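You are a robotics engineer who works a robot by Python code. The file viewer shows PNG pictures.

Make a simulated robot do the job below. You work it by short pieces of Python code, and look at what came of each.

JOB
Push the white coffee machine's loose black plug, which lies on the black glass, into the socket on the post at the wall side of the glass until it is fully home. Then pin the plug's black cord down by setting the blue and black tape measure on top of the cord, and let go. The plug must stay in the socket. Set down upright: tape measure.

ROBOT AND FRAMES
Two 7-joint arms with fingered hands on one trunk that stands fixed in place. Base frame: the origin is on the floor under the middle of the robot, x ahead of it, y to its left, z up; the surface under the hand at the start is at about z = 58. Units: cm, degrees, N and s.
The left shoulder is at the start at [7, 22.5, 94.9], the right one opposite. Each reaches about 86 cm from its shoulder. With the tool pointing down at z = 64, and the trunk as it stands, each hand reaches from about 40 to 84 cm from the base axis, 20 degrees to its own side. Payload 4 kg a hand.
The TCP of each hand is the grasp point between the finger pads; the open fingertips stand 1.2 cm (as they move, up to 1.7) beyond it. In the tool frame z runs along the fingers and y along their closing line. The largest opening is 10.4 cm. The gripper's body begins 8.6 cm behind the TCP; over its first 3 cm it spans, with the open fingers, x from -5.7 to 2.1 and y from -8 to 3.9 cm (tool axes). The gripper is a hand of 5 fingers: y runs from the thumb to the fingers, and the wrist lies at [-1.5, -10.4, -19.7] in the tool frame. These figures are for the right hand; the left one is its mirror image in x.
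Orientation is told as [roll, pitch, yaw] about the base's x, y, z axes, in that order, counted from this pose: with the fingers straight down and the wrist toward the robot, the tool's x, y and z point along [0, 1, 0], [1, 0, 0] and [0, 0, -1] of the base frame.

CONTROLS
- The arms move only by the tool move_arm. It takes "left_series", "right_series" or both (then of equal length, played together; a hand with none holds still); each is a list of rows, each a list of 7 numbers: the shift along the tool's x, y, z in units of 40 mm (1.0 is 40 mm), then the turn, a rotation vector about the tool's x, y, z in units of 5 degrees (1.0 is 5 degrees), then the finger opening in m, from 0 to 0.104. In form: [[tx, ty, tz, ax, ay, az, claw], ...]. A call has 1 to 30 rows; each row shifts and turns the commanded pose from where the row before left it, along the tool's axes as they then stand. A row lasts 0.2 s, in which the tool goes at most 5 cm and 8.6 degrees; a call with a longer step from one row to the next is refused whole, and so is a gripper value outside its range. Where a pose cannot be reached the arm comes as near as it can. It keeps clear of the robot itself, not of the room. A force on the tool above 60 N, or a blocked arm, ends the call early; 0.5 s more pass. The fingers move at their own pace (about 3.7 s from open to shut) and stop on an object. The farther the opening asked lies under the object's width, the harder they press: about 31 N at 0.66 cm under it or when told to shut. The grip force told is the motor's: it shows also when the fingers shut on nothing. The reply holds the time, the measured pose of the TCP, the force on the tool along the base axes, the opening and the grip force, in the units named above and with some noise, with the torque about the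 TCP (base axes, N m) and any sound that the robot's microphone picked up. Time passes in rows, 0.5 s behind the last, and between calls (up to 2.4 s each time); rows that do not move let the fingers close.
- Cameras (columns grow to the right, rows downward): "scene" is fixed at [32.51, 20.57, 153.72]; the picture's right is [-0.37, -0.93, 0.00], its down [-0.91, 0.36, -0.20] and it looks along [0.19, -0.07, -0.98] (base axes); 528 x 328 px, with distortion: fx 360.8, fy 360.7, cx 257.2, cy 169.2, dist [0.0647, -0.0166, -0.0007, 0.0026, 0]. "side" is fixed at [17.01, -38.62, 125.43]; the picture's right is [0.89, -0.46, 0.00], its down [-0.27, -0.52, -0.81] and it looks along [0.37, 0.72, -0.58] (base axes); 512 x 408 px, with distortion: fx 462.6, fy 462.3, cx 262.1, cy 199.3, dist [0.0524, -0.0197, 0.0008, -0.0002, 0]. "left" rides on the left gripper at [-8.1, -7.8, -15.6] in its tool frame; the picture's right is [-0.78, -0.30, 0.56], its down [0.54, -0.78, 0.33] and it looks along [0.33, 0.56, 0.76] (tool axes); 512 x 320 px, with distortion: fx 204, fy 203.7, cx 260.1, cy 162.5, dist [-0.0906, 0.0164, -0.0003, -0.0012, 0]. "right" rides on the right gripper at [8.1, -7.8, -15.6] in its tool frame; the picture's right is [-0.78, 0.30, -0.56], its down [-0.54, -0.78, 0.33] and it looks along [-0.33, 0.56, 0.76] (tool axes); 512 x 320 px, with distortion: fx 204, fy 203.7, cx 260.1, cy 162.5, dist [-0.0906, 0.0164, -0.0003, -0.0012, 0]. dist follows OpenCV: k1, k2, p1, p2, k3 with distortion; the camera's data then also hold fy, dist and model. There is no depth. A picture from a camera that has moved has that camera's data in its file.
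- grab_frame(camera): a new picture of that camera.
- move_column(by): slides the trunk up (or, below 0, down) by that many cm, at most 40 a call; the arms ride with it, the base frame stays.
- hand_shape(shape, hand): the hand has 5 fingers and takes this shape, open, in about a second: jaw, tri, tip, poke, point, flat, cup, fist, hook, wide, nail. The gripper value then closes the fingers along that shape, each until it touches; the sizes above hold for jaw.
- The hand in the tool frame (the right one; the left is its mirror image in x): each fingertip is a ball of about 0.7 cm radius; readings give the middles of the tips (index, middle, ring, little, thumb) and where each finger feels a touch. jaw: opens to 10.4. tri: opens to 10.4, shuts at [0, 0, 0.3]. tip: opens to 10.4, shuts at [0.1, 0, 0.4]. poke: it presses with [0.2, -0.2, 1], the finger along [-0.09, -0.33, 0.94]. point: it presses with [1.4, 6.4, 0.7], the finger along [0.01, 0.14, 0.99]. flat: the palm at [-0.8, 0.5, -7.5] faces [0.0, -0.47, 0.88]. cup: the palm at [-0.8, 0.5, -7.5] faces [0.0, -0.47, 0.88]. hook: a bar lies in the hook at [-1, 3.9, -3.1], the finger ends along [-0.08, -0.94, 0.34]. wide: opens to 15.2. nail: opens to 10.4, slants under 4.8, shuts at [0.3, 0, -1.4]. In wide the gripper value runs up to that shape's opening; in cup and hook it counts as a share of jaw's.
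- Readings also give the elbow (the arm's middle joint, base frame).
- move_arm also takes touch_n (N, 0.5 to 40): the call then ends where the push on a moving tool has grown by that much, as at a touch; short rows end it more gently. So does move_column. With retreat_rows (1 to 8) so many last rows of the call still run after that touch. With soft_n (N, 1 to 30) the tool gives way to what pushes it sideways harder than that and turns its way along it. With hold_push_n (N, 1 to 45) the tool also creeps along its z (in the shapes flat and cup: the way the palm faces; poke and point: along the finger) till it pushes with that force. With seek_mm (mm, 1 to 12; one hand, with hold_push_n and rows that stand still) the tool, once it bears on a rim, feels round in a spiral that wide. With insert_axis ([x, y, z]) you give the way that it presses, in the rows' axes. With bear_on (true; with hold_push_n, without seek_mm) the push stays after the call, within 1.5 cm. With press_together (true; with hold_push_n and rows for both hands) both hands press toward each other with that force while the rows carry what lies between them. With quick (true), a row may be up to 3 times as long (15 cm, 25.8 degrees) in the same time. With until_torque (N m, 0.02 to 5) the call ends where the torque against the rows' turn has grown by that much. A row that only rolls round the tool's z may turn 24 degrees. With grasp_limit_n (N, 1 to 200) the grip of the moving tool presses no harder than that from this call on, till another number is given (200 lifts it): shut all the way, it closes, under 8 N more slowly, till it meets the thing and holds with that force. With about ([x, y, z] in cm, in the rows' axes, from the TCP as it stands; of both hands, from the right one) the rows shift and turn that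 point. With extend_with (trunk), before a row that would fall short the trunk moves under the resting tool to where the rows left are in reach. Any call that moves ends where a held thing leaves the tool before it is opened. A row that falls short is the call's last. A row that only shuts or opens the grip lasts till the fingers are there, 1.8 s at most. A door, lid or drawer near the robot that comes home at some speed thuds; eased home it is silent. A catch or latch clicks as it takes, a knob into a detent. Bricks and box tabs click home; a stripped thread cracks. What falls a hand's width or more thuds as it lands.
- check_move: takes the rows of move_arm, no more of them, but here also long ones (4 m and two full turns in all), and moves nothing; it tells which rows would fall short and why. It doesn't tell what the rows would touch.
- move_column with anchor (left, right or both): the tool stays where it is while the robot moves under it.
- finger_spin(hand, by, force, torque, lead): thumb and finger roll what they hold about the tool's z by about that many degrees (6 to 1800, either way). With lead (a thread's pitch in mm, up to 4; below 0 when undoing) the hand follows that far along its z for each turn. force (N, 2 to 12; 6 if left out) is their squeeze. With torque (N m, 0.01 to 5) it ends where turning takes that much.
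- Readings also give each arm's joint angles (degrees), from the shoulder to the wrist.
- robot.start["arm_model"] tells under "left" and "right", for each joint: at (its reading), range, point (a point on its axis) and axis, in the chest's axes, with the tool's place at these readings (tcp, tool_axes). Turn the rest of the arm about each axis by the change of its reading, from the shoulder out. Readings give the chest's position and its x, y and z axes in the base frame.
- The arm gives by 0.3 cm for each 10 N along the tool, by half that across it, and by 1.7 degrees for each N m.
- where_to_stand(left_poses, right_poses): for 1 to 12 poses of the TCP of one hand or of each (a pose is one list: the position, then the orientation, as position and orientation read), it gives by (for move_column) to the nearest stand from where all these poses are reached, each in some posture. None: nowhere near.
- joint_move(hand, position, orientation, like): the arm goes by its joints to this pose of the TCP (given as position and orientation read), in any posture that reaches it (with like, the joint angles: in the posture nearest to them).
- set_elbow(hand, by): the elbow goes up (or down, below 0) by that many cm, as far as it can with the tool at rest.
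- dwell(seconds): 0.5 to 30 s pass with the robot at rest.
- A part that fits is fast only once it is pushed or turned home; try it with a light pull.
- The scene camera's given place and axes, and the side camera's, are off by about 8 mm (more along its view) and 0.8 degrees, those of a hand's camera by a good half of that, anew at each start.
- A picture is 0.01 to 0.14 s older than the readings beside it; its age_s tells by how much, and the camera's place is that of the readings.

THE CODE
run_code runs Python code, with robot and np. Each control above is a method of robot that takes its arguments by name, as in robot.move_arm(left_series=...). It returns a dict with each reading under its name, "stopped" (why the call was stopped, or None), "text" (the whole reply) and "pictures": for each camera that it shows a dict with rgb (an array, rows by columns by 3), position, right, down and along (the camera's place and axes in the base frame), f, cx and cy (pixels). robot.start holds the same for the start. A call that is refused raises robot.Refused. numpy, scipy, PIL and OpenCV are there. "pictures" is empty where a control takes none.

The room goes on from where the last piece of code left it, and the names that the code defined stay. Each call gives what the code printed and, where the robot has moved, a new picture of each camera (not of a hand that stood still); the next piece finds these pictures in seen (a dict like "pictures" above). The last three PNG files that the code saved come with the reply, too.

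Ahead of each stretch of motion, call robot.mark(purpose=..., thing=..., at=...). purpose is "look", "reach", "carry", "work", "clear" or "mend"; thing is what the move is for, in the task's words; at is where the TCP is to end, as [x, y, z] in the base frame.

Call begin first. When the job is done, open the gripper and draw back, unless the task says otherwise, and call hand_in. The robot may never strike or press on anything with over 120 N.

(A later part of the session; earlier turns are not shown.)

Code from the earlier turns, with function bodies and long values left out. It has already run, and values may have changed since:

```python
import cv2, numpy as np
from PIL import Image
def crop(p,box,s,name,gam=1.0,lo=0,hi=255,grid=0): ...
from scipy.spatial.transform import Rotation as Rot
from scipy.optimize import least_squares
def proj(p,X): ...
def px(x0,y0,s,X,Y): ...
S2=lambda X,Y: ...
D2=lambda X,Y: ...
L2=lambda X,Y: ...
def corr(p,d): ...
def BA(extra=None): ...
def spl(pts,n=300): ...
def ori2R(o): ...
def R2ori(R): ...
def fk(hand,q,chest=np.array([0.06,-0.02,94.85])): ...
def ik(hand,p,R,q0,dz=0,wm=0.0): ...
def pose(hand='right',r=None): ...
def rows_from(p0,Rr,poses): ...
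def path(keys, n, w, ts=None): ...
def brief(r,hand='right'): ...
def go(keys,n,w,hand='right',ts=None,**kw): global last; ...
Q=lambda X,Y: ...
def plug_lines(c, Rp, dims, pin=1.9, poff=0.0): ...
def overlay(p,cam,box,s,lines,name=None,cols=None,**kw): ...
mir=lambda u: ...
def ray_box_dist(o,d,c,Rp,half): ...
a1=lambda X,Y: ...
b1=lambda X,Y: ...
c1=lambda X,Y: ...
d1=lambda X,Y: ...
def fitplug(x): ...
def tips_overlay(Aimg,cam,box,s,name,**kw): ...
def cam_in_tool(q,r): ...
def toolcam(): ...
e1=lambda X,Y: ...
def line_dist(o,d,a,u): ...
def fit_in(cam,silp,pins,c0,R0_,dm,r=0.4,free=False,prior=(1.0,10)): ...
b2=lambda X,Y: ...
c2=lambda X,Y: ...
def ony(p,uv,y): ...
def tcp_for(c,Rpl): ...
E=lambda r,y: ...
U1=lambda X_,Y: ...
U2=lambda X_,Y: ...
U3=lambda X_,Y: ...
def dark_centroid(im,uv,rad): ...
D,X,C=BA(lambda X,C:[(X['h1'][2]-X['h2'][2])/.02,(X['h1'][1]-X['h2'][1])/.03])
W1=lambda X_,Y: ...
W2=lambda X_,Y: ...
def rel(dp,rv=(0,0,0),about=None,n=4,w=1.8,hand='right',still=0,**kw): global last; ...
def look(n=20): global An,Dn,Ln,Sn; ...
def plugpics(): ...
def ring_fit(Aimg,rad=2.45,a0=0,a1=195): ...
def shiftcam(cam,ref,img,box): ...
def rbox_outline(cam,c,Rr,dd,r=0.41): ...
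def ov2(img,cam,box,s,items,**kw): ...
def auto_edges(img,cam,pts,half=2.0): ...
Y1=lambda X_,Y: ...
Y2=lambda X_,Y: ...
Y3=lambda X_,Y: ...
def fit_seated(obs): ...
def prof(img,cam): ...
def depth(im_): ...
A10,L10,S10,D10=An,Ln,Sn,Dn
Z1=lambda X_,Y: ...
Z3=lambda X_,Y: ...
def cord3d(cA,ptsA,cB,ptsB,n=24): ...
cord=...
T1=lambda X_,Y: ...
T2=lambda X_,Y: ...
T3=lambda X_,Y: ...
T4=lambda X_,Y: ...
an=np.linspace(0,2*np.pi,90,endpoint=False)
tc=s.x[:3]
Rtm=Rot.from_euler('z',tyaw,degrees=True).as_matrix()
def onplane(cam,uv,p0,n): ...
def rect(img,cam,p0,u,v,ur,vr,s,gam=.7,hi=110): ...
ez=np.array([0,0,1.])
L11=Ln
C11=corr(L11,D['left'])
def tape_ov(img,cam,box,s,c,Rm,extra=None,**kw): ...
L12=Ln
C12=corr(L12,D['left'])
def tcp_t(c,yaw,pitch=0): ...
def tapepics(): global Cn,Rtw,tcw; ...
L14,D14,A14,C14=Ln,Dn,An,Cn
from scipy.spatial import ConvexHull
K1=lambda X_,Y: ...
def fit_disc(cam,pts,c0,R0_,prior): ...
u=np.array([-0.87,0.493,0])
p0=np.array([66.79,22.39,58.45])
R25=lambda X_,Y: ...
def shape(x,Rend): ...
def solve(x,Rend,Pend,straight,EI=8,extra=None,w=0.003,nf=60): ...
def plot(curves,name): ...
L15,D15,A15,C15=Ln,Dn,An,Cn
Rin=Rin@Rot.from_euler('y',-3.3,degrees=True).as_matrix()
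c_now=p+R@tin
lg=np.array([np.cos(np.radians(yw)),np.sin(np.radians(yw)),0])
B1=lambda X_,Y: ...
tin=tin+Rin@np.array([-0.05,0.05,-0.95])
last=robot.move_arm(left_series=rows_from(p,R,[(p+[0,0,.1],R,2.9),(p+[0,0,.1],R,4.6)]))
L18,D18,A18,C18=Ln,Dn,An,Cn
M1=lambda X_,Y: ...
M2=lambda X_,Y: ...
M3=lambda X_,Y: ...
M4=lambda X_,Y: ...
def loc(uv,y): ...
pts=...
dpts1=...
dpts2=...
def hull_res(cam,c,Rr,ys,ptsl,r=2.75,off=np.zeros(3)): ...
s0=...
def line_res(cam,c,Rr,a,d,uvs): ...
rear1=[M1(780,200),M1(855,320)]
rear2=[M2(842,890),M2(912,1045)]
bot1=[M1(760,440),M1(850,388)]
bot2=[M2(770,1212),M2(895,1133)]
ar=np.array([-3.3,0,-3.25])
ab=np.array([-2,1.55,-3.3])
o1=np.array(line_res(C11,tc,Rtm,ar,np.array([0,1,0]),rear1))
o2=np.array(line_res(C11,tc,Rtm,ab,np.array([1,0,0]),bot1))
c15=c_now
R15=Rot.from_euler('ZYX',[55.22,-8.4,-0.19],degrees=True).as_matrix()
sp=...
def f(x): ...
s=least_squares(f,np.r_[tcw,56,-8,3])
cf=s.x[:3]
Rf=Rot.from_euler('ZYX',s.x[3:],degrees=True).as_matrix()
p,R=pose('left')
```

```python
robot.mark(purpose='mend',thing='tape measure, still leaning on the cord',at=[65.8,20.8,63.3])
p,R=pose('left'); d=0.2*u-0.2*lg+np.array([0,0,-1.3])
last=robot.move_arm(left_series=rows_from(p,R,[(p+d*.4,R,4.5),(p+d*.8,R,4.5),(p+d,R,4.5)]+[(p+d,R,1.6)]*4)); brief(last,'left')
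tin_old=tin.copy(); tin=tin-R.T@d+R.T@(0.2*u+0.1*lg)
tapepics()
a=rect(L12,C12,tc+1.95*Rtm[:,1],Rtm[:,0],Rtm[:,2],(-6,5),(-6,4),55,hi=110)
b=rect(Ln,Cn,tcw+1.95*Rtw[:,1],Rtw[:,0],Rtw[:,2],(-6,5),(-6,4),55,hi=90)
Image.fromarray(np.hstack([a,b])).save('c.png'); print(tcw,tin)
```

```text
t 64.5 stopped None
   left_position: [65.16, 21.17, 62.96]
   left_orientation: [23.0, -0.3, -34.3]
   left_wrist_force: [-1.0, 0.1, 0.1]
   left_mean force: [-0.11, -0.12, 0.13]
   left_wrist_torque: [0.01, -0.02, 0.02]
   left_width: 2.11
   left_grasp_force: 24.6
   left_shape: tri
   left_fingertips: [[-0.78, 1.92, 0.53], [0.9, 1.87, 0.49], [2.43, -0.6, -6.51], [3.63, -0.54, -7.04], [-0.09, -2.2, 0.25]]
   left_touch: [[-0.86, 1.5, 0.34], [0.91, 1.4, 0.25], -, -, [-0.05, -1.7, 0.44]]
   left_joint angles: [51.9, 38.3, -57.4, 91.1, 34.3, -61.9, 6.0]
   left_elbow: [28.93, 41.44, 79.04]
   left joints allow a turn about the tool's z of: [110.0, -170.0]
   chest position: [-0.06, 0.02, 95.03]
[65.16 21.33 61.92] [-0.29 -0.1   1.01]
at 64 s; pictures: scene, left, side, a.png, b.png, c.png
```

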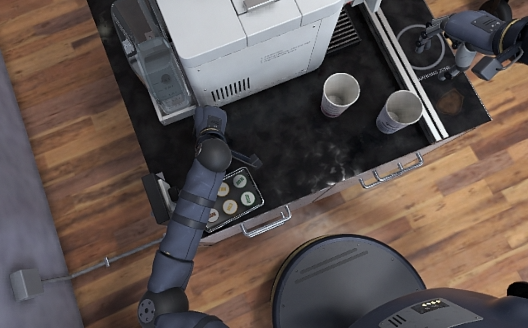

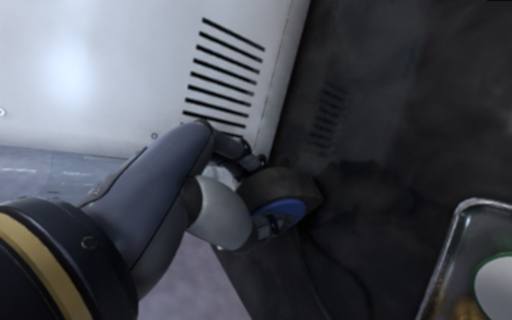

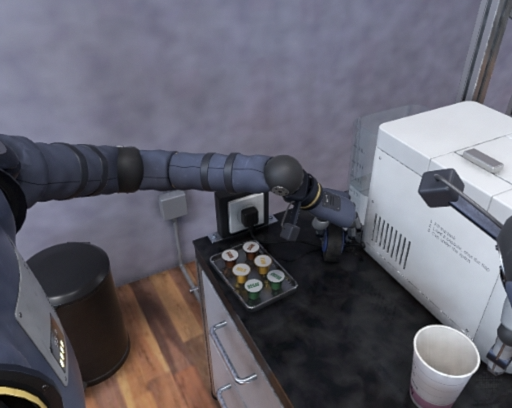

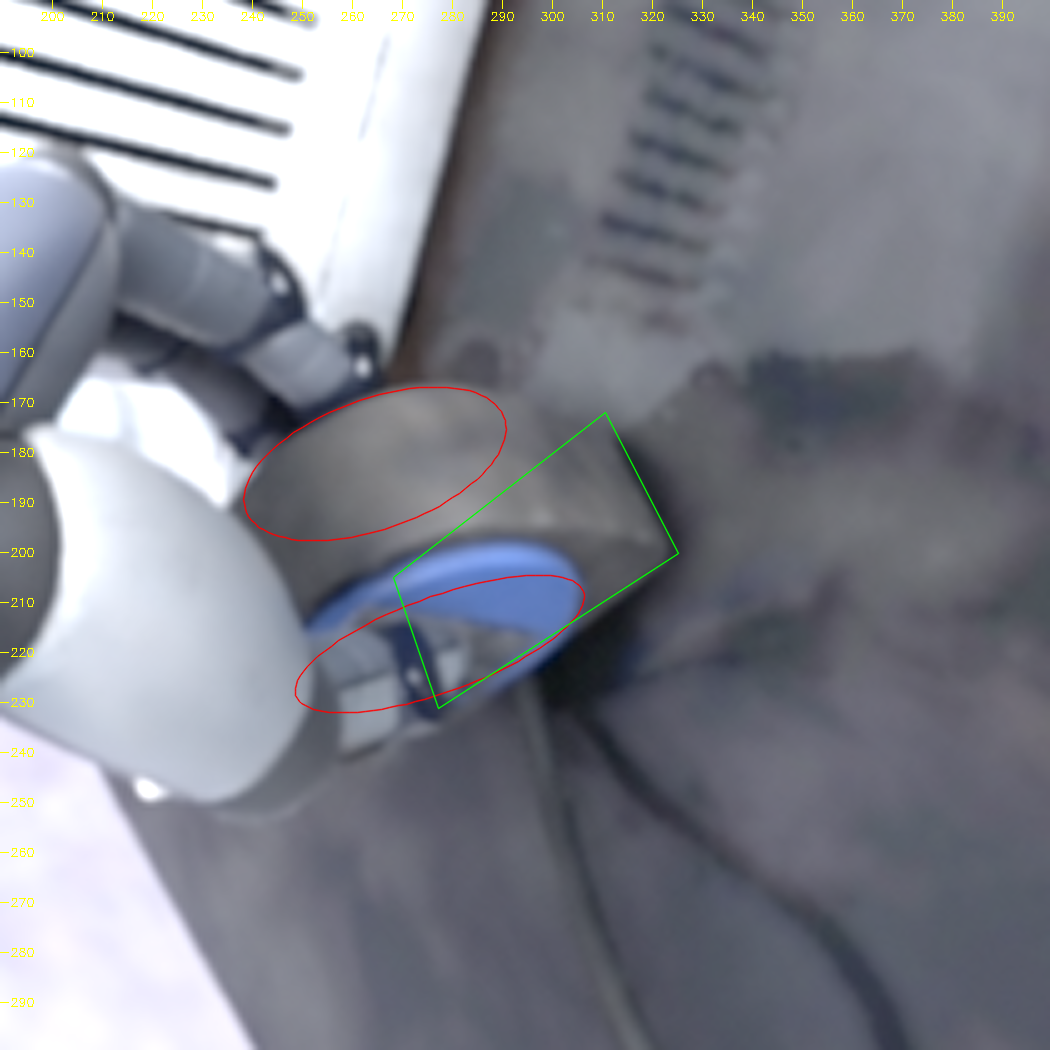

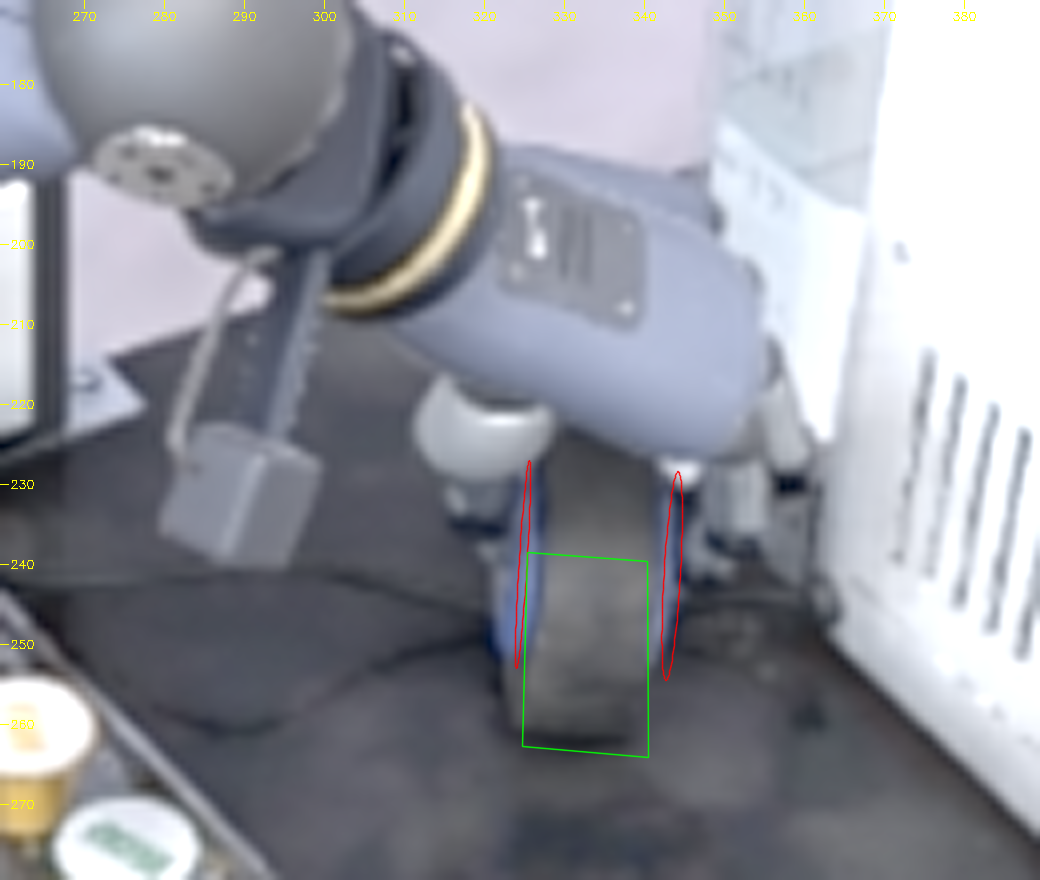

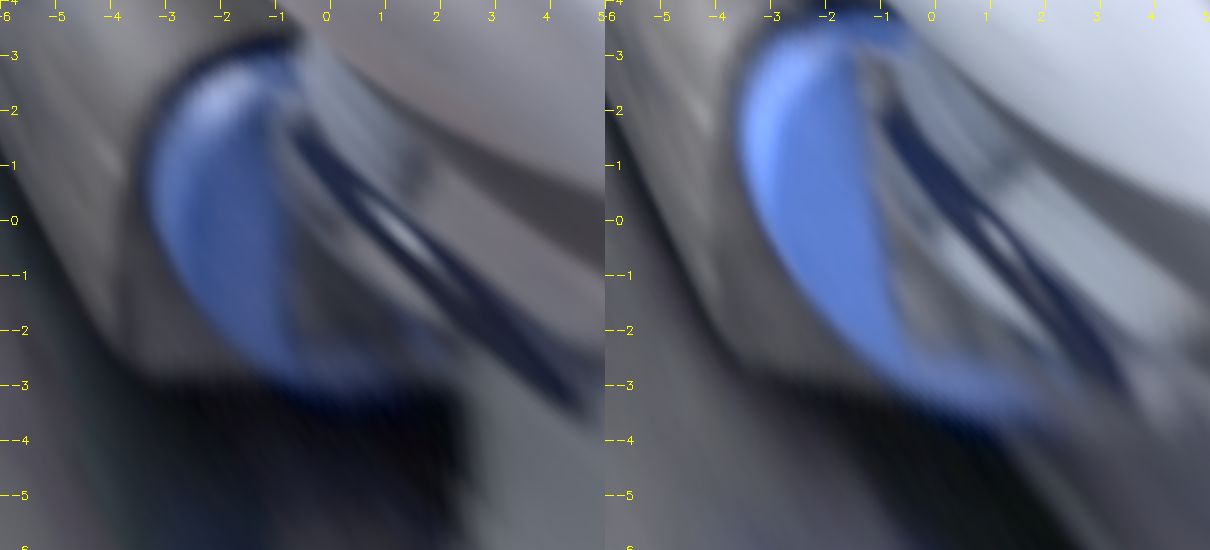

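```python
p,R=pose('left')
d=-1.0*u-0.3*lg
R2_=Rot.from_euler('z',-3.5,degrees=True).as_matrix()@R
keys=[(p,R),(p+[0,0,0.8],R),(p+d+[0,0,1.1],R2_)]
last=robot.move_arm(left_series=rows_from(p,R,path(keys,5,1.6))); brief(last,'left')
tapepics()
Image.fromarray(np.vstack([crop(L12,(240,162,335,235),10,None,.7,0,110,10),crop(Ln,(240,162,335,235),10,None,.7,0,80,10)])).save('a.png')
Image.fromarray(np.hstack([tape_ov(Dn,C['si'],(318,212,360,270),14,tcw,Rtw,gam=.7,hi=90,grid=5),tape_ov(An,C['r10'],(22,24,76,82),14,tcw,Rtw,gam=.7,hi=90,grid=5)])).save('b.png')
Image.fromarray(np.vstack([rect(D10,C['si'],p0,-u,ez,(-10,6),(-3,3),60,hi=70),rect(D18,C['si'],p0,-u,ez,(-10,6),(-3,3),60,hi=70),rect(Dn,C['si'],p0,-u,ez,(-10,6),(-3,3),60,hi=70)])).save('c.png')
```

```text
t 66.0 stopped None
   left_position: [65.82, 20.7, 64.0]
   left_orientation: [22.8, -0.2, -37.3]
   left_wrist_force: [0.0, -0.1, -2.3]
   left_wrist_torque: [0.02, -0.01, 0.02]
   left_width: 2.12
   left_grasp_force: 23.1
   left_shape: tri
   left_fingertips: [[-0.85, 1.86, 0.43], [0.9, 1.87, 0.49], [2.54, -0.56, -6.5], [3.74, -0.49, -7.09], [-0.01, -2.12, 0.29]]
   left_touch: [[-0.87, 1.42, 0.4], [0.89, 1.44, 0.25], -, -, [0.03, -1.71, 0.27]]
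   left_joint angles: [53.8, 37.6, -57.3, 89.7, 37.6, -61.5, 1.8]
   left_elbow: [29.79, 41.55, 79.7]
   left joints allow a turn about the tool's z of: [110.0, -170.0]
   chest position: [-0.05, 0.04, 95.03]
at 66 s; pictures: scene, left, side, a.png, b.png, c.png
```

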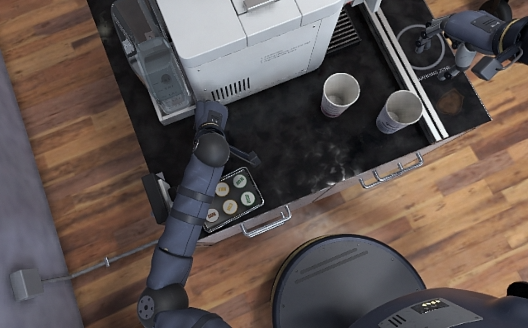

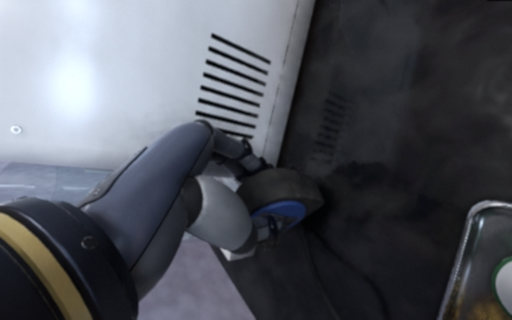

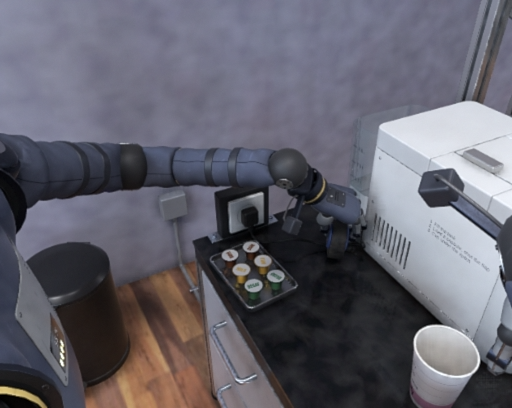

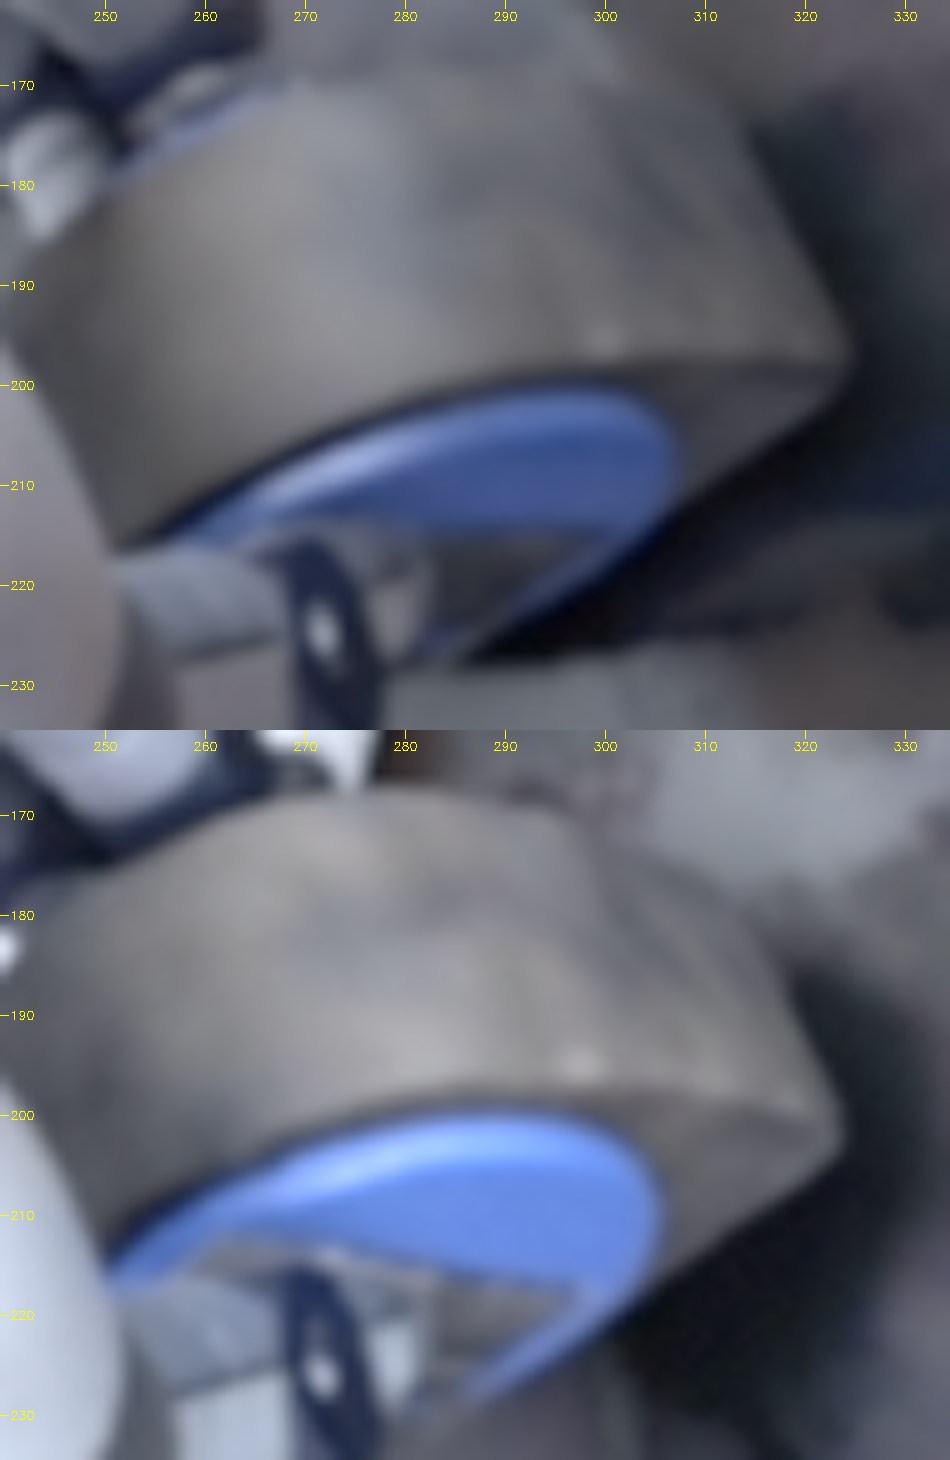

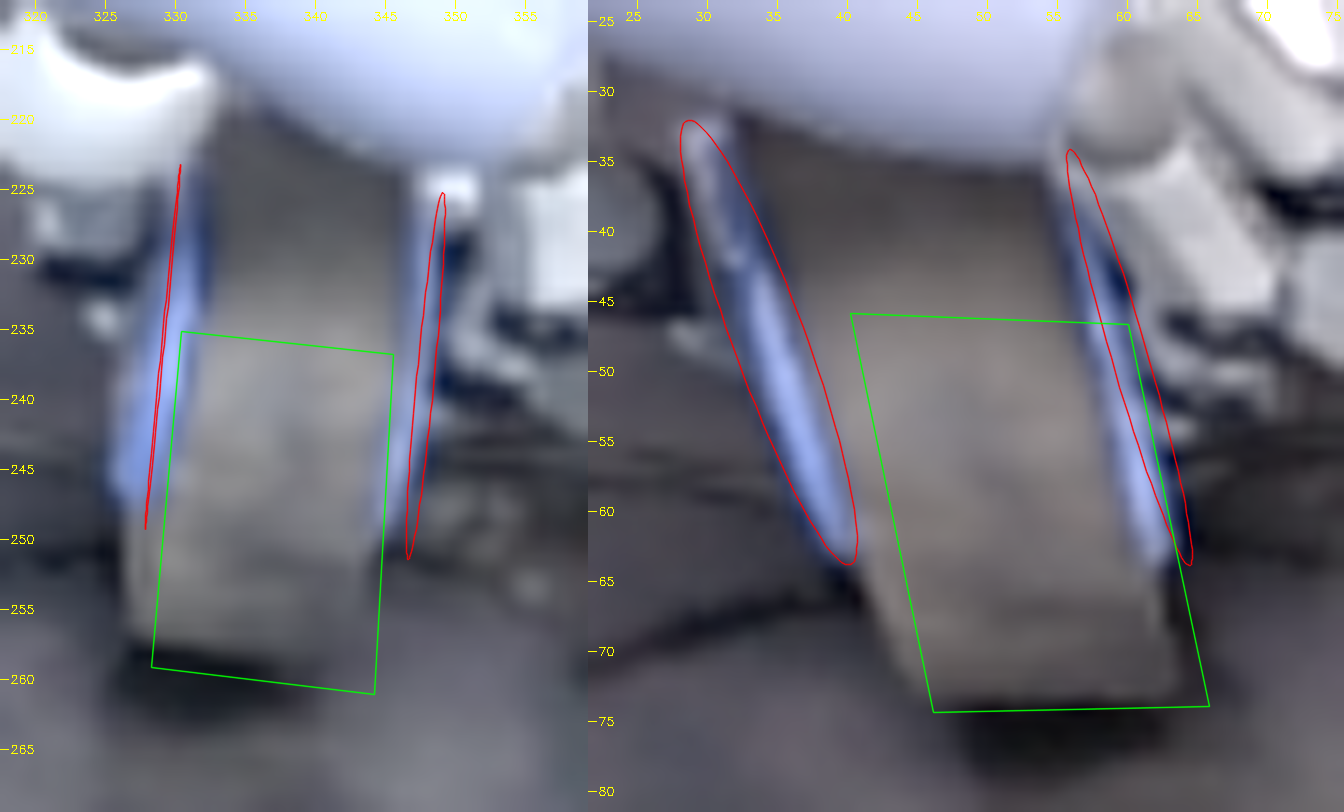

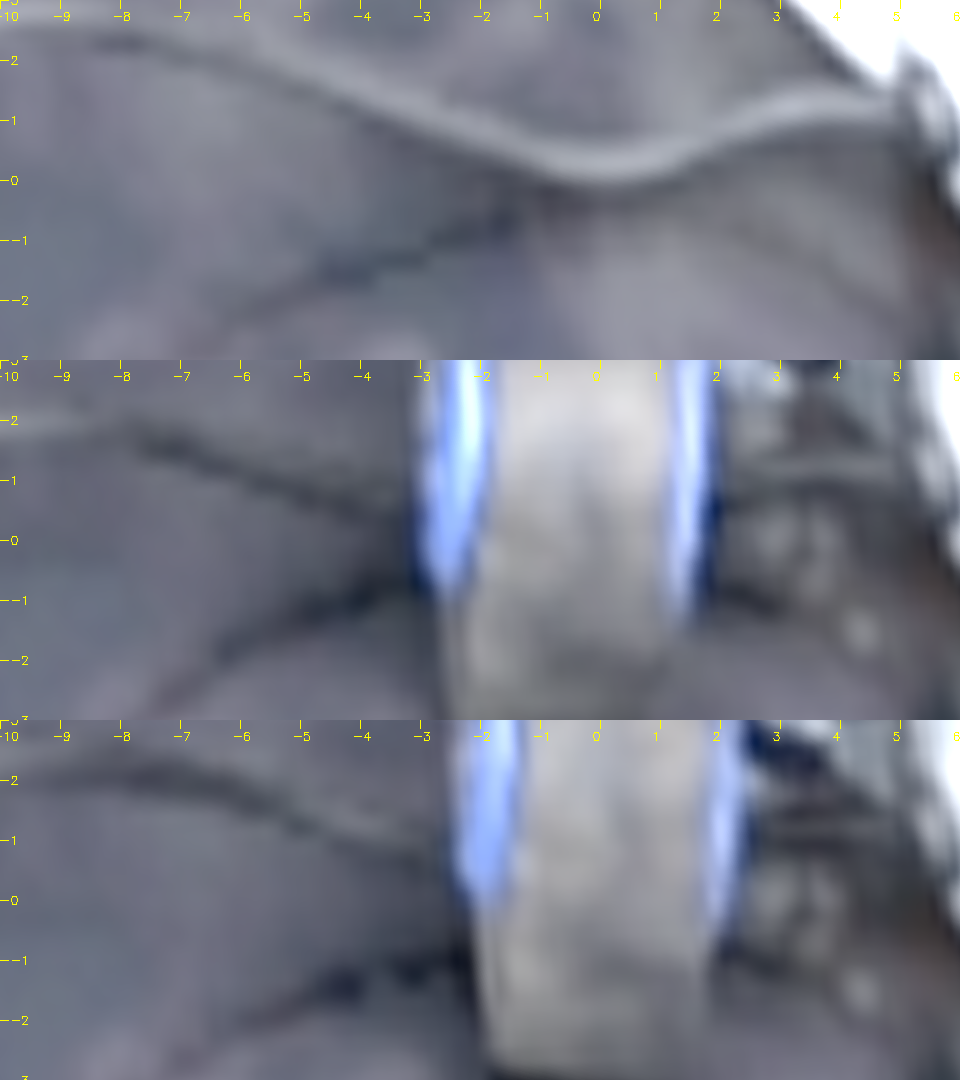

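```python
lg2=np.array([np.cos(np.radians(52.5)),np.sin(np.radians(52.5)),0])
p,R=pose('left'); Qc=Rot.from_rotvec(-np.radians(5)*lg2).as_matrix()
Rin=R.T@Qc.T@R@Rin; tin=R.T@Qc.T@R@tin+R.T@np.array([0,0,.2])
e=-0.08*u
ps=[(p+e*.5+[0,0,-.15],Rot.from_rotvec(-np.radians(2.7)*lg2).as_matrix()@R,1.6)]+[(p+e+[0,0,-h],Qc@R,1.6) for h in(.3,.5,.68,.83,.95,1.07,1.07,1.07,1.07)]
robot.mark(purpose='mend',thing='tape measure onto the dip of the cord',at=[float(v) for v in ps[-1][0]])
last=robot.move_arm(left_series=rows_from(p,R,ps),touch_n=6); brief(last,'left')
def tapepics2():
    tapepics()
    Image.fromarray(np.hstack([tape_ov(Dn,C['si'],(318,212,360,270),14,tcw,Rtw,gam=.7,hi=90,grid=5),tape_ov(An,C['r10'],(22,26,76,84),14,tcw,Rtw,gam=.7,hi=90,grid=5)])).save('b.png')
    Image.fromarray(np.vstack([rect(D10,C['si'],p0,-u,ez,(-10,6),(-3,3),60,hi=70),rect(Dn,C['si'],p0,-u,ez,(-10,6),(-3,3),60,hi=70)])).save('c.png')
tapepics2(); print(tcw,Rot.from_matrix(Rtw).as_euler('ZYX',degrees=True))
```

```text
t 68.1 stopped None
   left_position: [65.88, 20.55, 63.01]
   left_orientation: [23.1, -5.3, -37.6]
   left_wrist_force: [-0.9, -1.5, -1.7]
   left_mean force: [-0.11, 0.4, -1.57]
   left_wrist_torque: [0.02, -0.01, -0.02]
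   left_width: 2.1
   left_grasp_force: 23.6
   left_shape: tri
   left_fingertips: [[-0.85, 1.86, 0.43], [0.75, 1.86, 0.45], [2.54, -0.56, -6.5], [3.74, -0.49, -7.09], [-0.01, -2.12, 0.29]]
   left_touch: [[-0.8, 1.35, 0.4], [0.81, 1.53, 0.28], -, -, [0.0, -1.82, 0.28]]
   left_joint angles: [50.0, 39.2, -56.2, 91.4, 34.2, -55.2, 4.0]
   left_elbow: [28.27, 42.32, 78.57]
   left joints allow a turn about the tool's z of: [130.0, -190.0]
   chest position: [-0.07, 0.03, 95.03]
[65.88 20.72 62.17] [52.33 -8.32 -0.09]
at 68 s; pictures: scene, left, side, a.png, b.png, c.png
```

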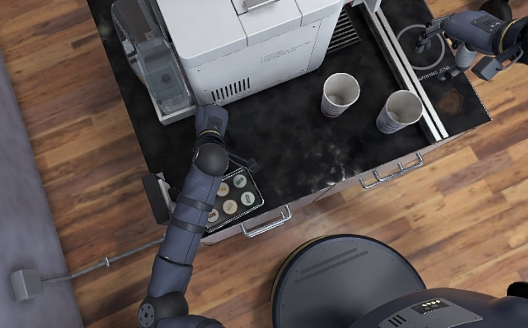

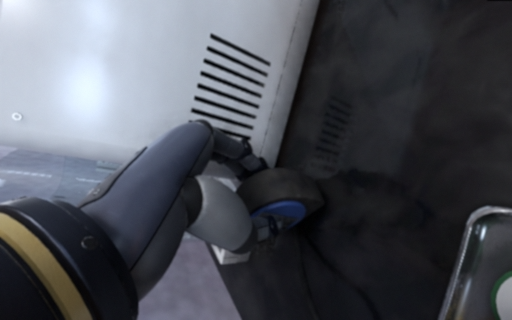

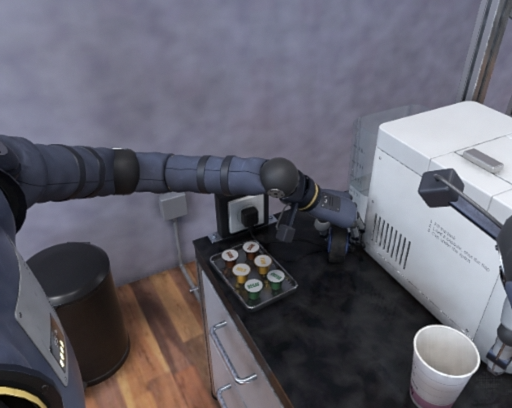

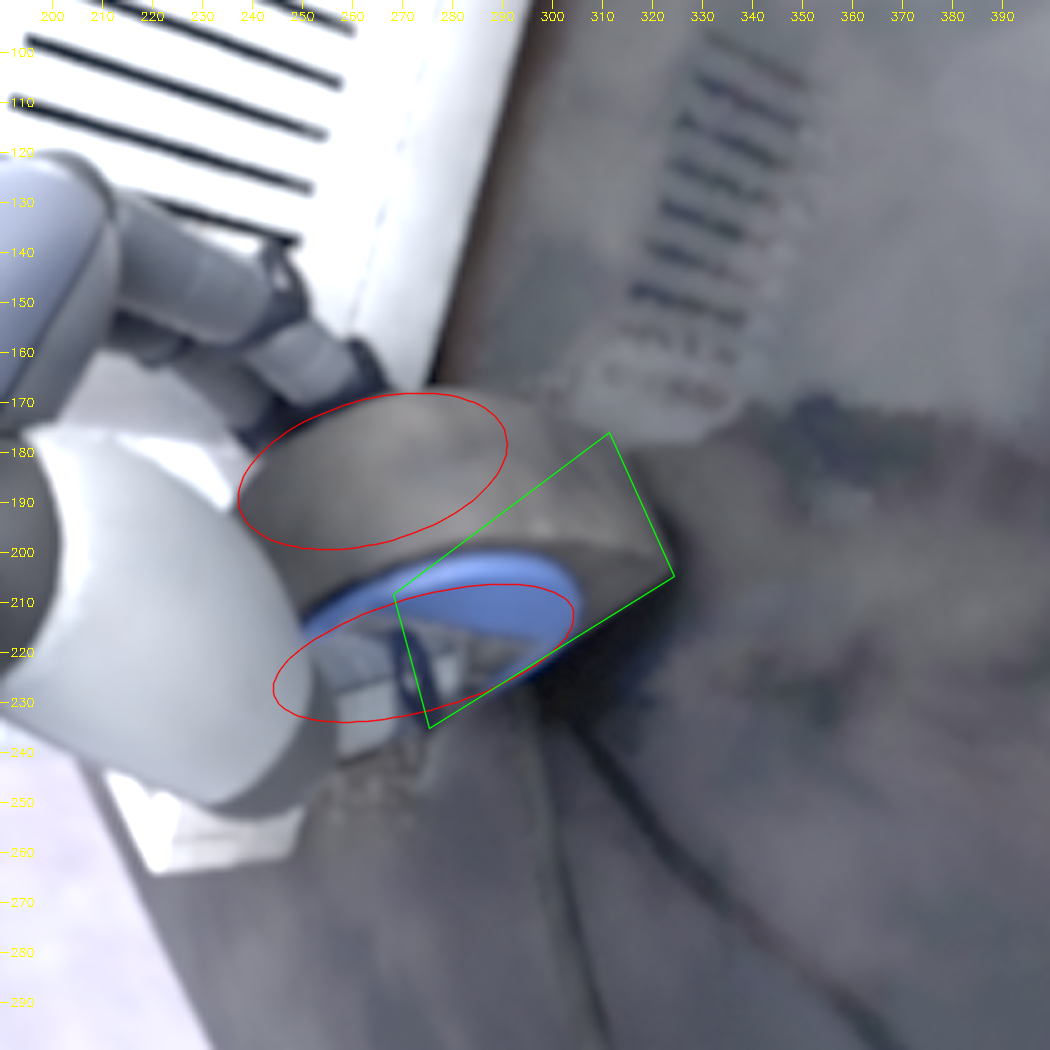

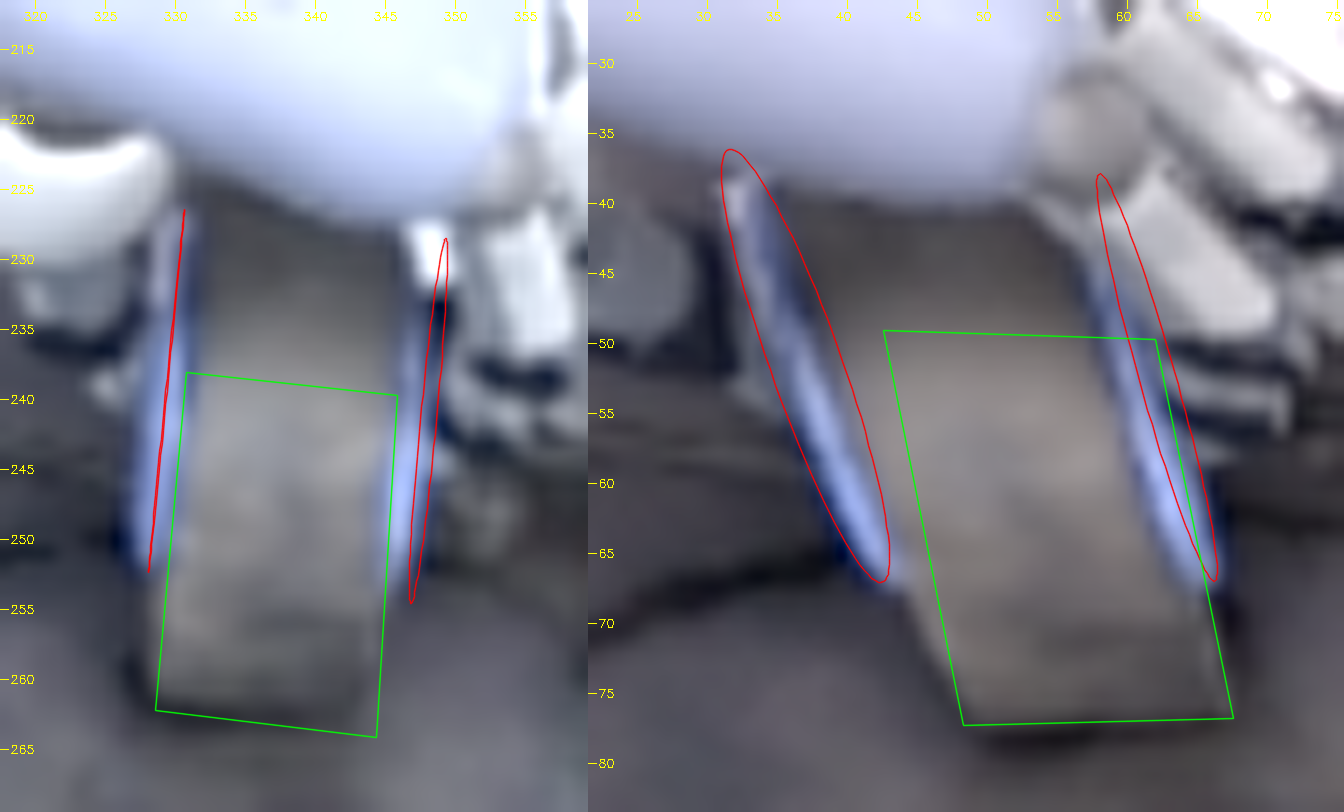

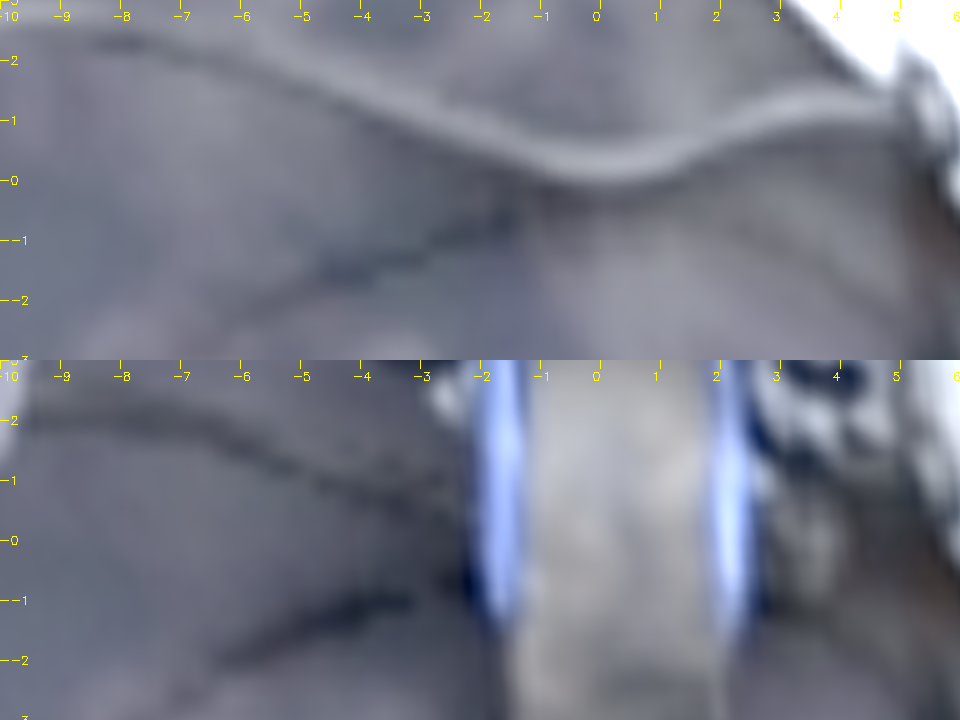

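```python
rel([0,0,-0.32],n=3,w=1.6,hand='left',still=3,touch_n=4.5)
fz=last.get('left_mean force',last['left_wrist_force'])[2]
if fz>-0.6:
    robot.mark(purpose='clear',thing='tape measure',at=[50.,33.,90.])
    last=robot.move_arm(left_series=[[0,0,0,0,0,0,0.03],[0,0,0,0,0,0,0.045]]); brief(last,'left')
tapepics2(); print(tcw,Rot.from_matrix(Rtw).as_euler('ZYX',degrees=True))
```

```text
t 69.5 stopped None
   left_position: [65.91, 20.46, 62.93]
   left_orientation: [23.1, -5.3, -37.8]
   left_wrist_force: [-1.8, -1.7, 2.4]
   left_mean force: [-1.56, -1.42, 2.01]
   left_wrist_torque: [0.01, -0.02, -0.05]
   left_width: 2.1
   left_grasp_force: 24.2
   left_shape: tri
   left_fingertips: [[-0.8, 1.91, 0.37], [1.0, 1.99, 0.36], [2.54, -0.56, -6.5], [3.74, -0.49, -7.09], [-0.01, -2.12, 0.29]]
   left_touch: [[-0.87, 1.46, 0.41], [0.89, 1.35, 0.27], -, -, [-0.02, -1.85, 0.28]]
   left_joint angles: [49.8, 39.1, -56.2, 91.2, 34.1, -54.9, 4.0]
   left_elbow: [28.01, 41.91, 78.69]
   left joints allow a turn about the tool's z of: [130.0, -190.0]
   chest position: [-0.12, -0.0, 95.03]
t 72.5 stopped None
   left_position: [65.83, 20.36, 63.0]
   left_orientation: [23.2, -5.2, -37.6]
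   left_wrist_force: [0.1, 0.8, -0.7]
   left_mean force: [-0.19, -0.08, -0.12]
   left_wrist_torque: [0.02, 0.01, 0.01]
   left_width: 4.4
   left_grasp_force: 0.1
   left_shape: tri
   left_fingertips: [[-0.87, 2.96, 0.33], [0.87, 2.96, 0.37], [2.45, -0.61, -5.65], [3.68, -0.82, -6.33], [0.03, -3.1, 0.28]]
   left_joint angles: [49.9, 39.1, -56.2, 91.4, 34.1, -55.2, 4.1]
   left_elbow: [28.01, 41.91, 78.69]
   left joints allow a turn about the tool's z of: [130.0, -190.0]
   chest position: [-0.07, 0.02, 95.03]
[65.83 20.53 62.16] [52.32 -8.42  0.01]
at 72 s; pictures: scene, left, side, a.png, b.png, c.png
```

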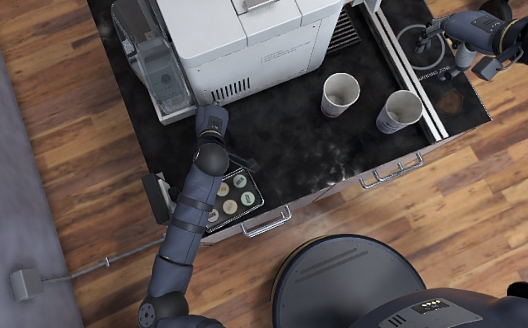

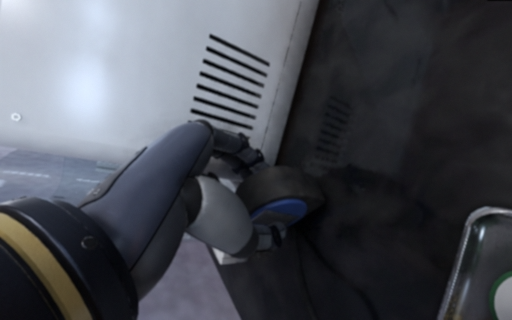

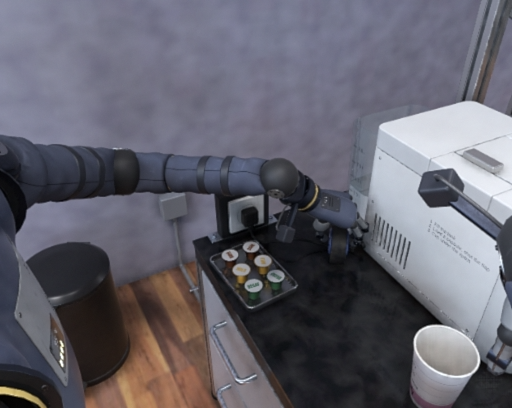

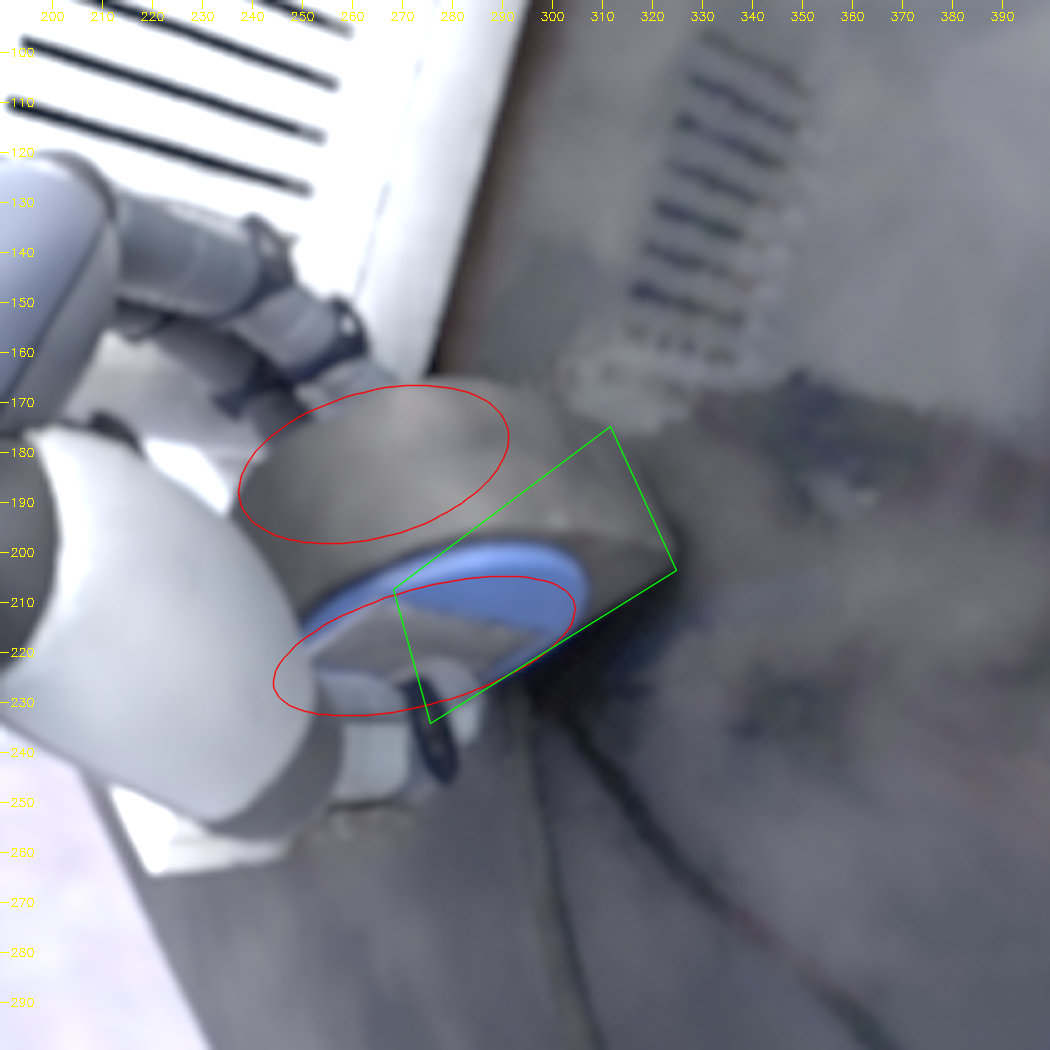

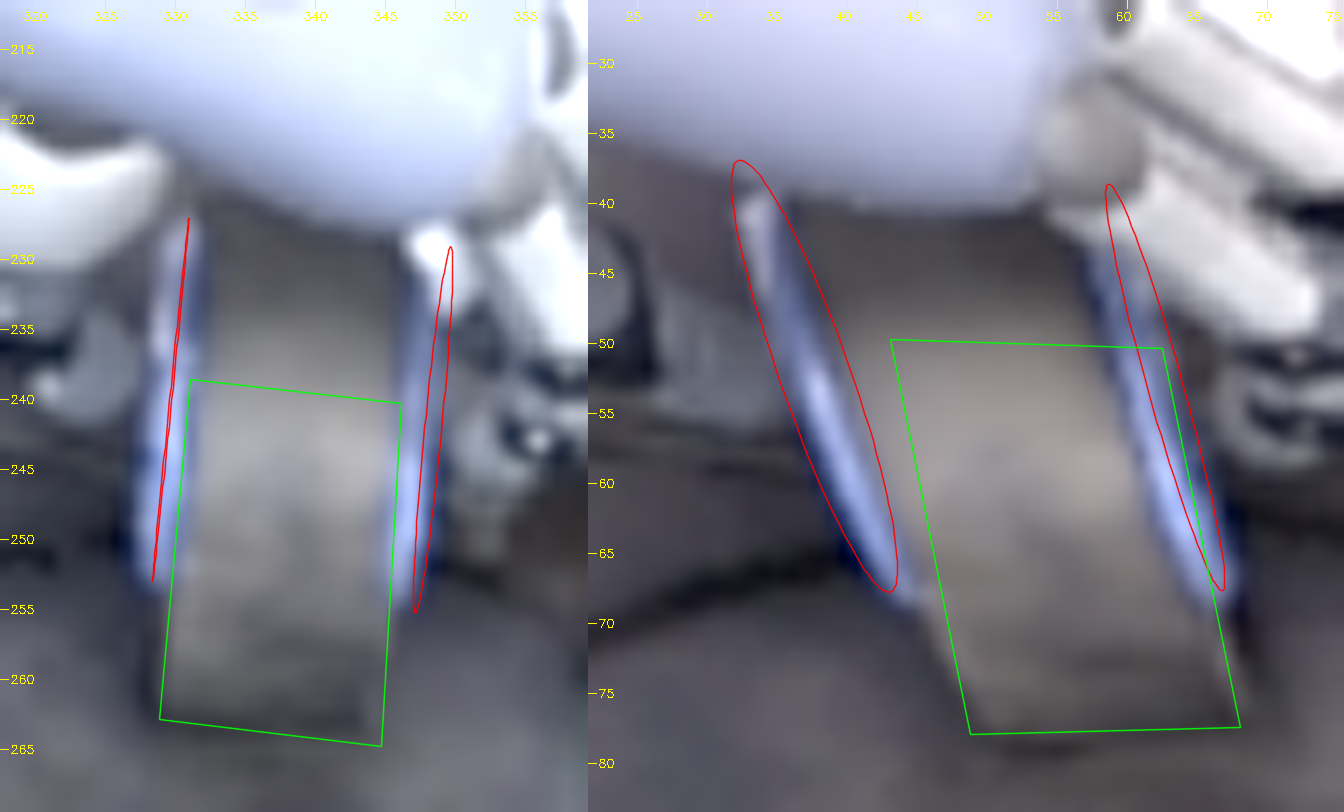

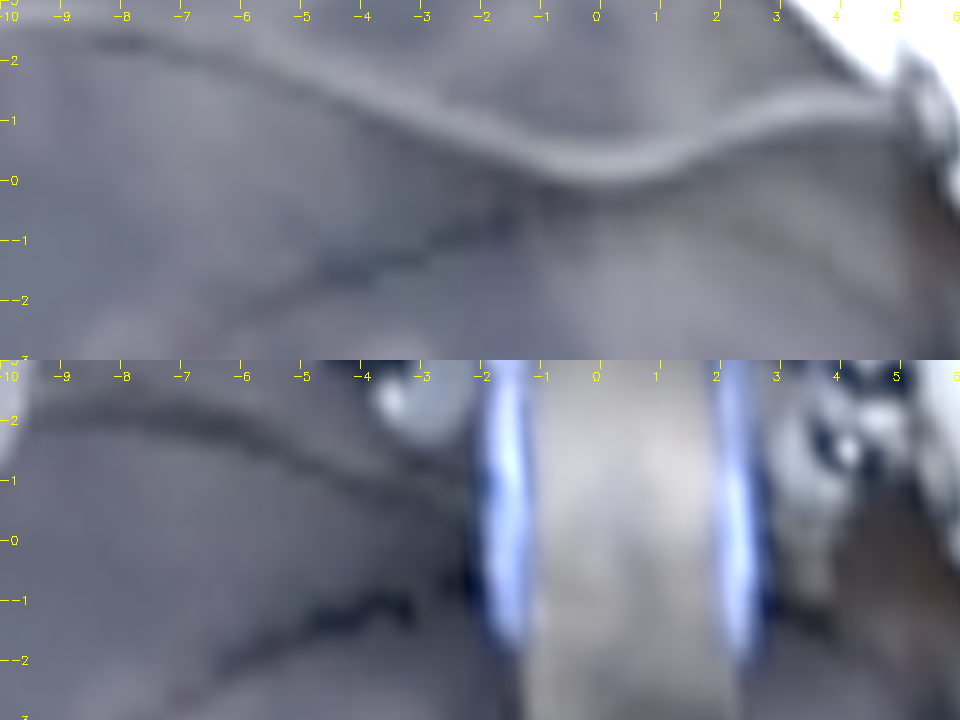

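```python
L20,D20,A20,C20,tcw20,Rtw20=Ln,Dn,An,Cn,tcw,Rtw
p,R=pose('left'); endp=np.array([51,31,88.])
keys=[(p,R),(p-0.9*lg2+[0,0,5.0],R),(p+[-3.5,0,11.5],R),(endp,ori2R([8,0,-15]))]
pp=[(a,b,4.5 if a[2]<p[2]+8 else 8.0) for a,b,_ in path(keys,16,4.5)]
rows=rows_from(p,R,pp); print(robot.check_move(left_series=rows)['text']); print(np.array([(a-p)@Rtw for a,b,_ in pp[:6]]))
robot.mark(purpose='clear',thing='tape measure',at=[float(v) for v in endp])
last=robot.move_arm(left_series=rows); brief(last,'left')
look(30); Cn=corr(Ln,D['left'])
crop(Dn,(200,170,390,300),7,'a.png',0.6,0,200,10)
crop(Ln,(250,40,480,260),5,'b.png',0.6,0,160,10)
crop(Sn,(160,90,260,190),10,'c.png',0.6,0,160,10);
```

```text
every row is in reach
left fingertips at the last pose, as now bent (base frame): [[53.7, 29.6, 87.2], [54.2, 31.4, 87.5], [50.9, 33.0, 93.6], [51.0, 34.1, 94.5], [48.1, 32.1, 87.4]]
[[-0.03 -0.08  0.61]
 [-0.1  -0.17  2.06]
 [-0.17 -0.09  4.31]
 [-0.17  0.61  7.36]
 [-0.36  2.11 10.54]
 [-0.48  3.54 12.93]]
t 76.2 stopped None
   left_position: [51.08, 31.18, 87.77]
   left_orientation: [8.0, 0.0, -14.8]
   left_wrist_force: [-0.2, -0.4, -0.2]
   left_wrist_torque: [0.01, 0.02, 0.01]
   left_width: 8.22
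   left_grasp_force: 0.0
   left_shape: tri
   left_fingertips: [[-0.93, 4.67, 0.36], [0.92, 4.71, 0.39], [2.5, -0.65, -5.49], [3.72, -0.9, -6.22], [-0.06, -4.85, 0.29]]
   left_joint angles: [65.7, 61.2, -34.6, 116.0, 68.1, -96.2, 23.1]
   left_elbow: [23.09, 50.92, 89.39]
   left joints allow a turn about the tool's z of: [180.0, -150.0]
   chest position: [0.04, -0.05, 94.86]
at 76 s; pictures: scene, left, side, a.png, b.png, c.png
```

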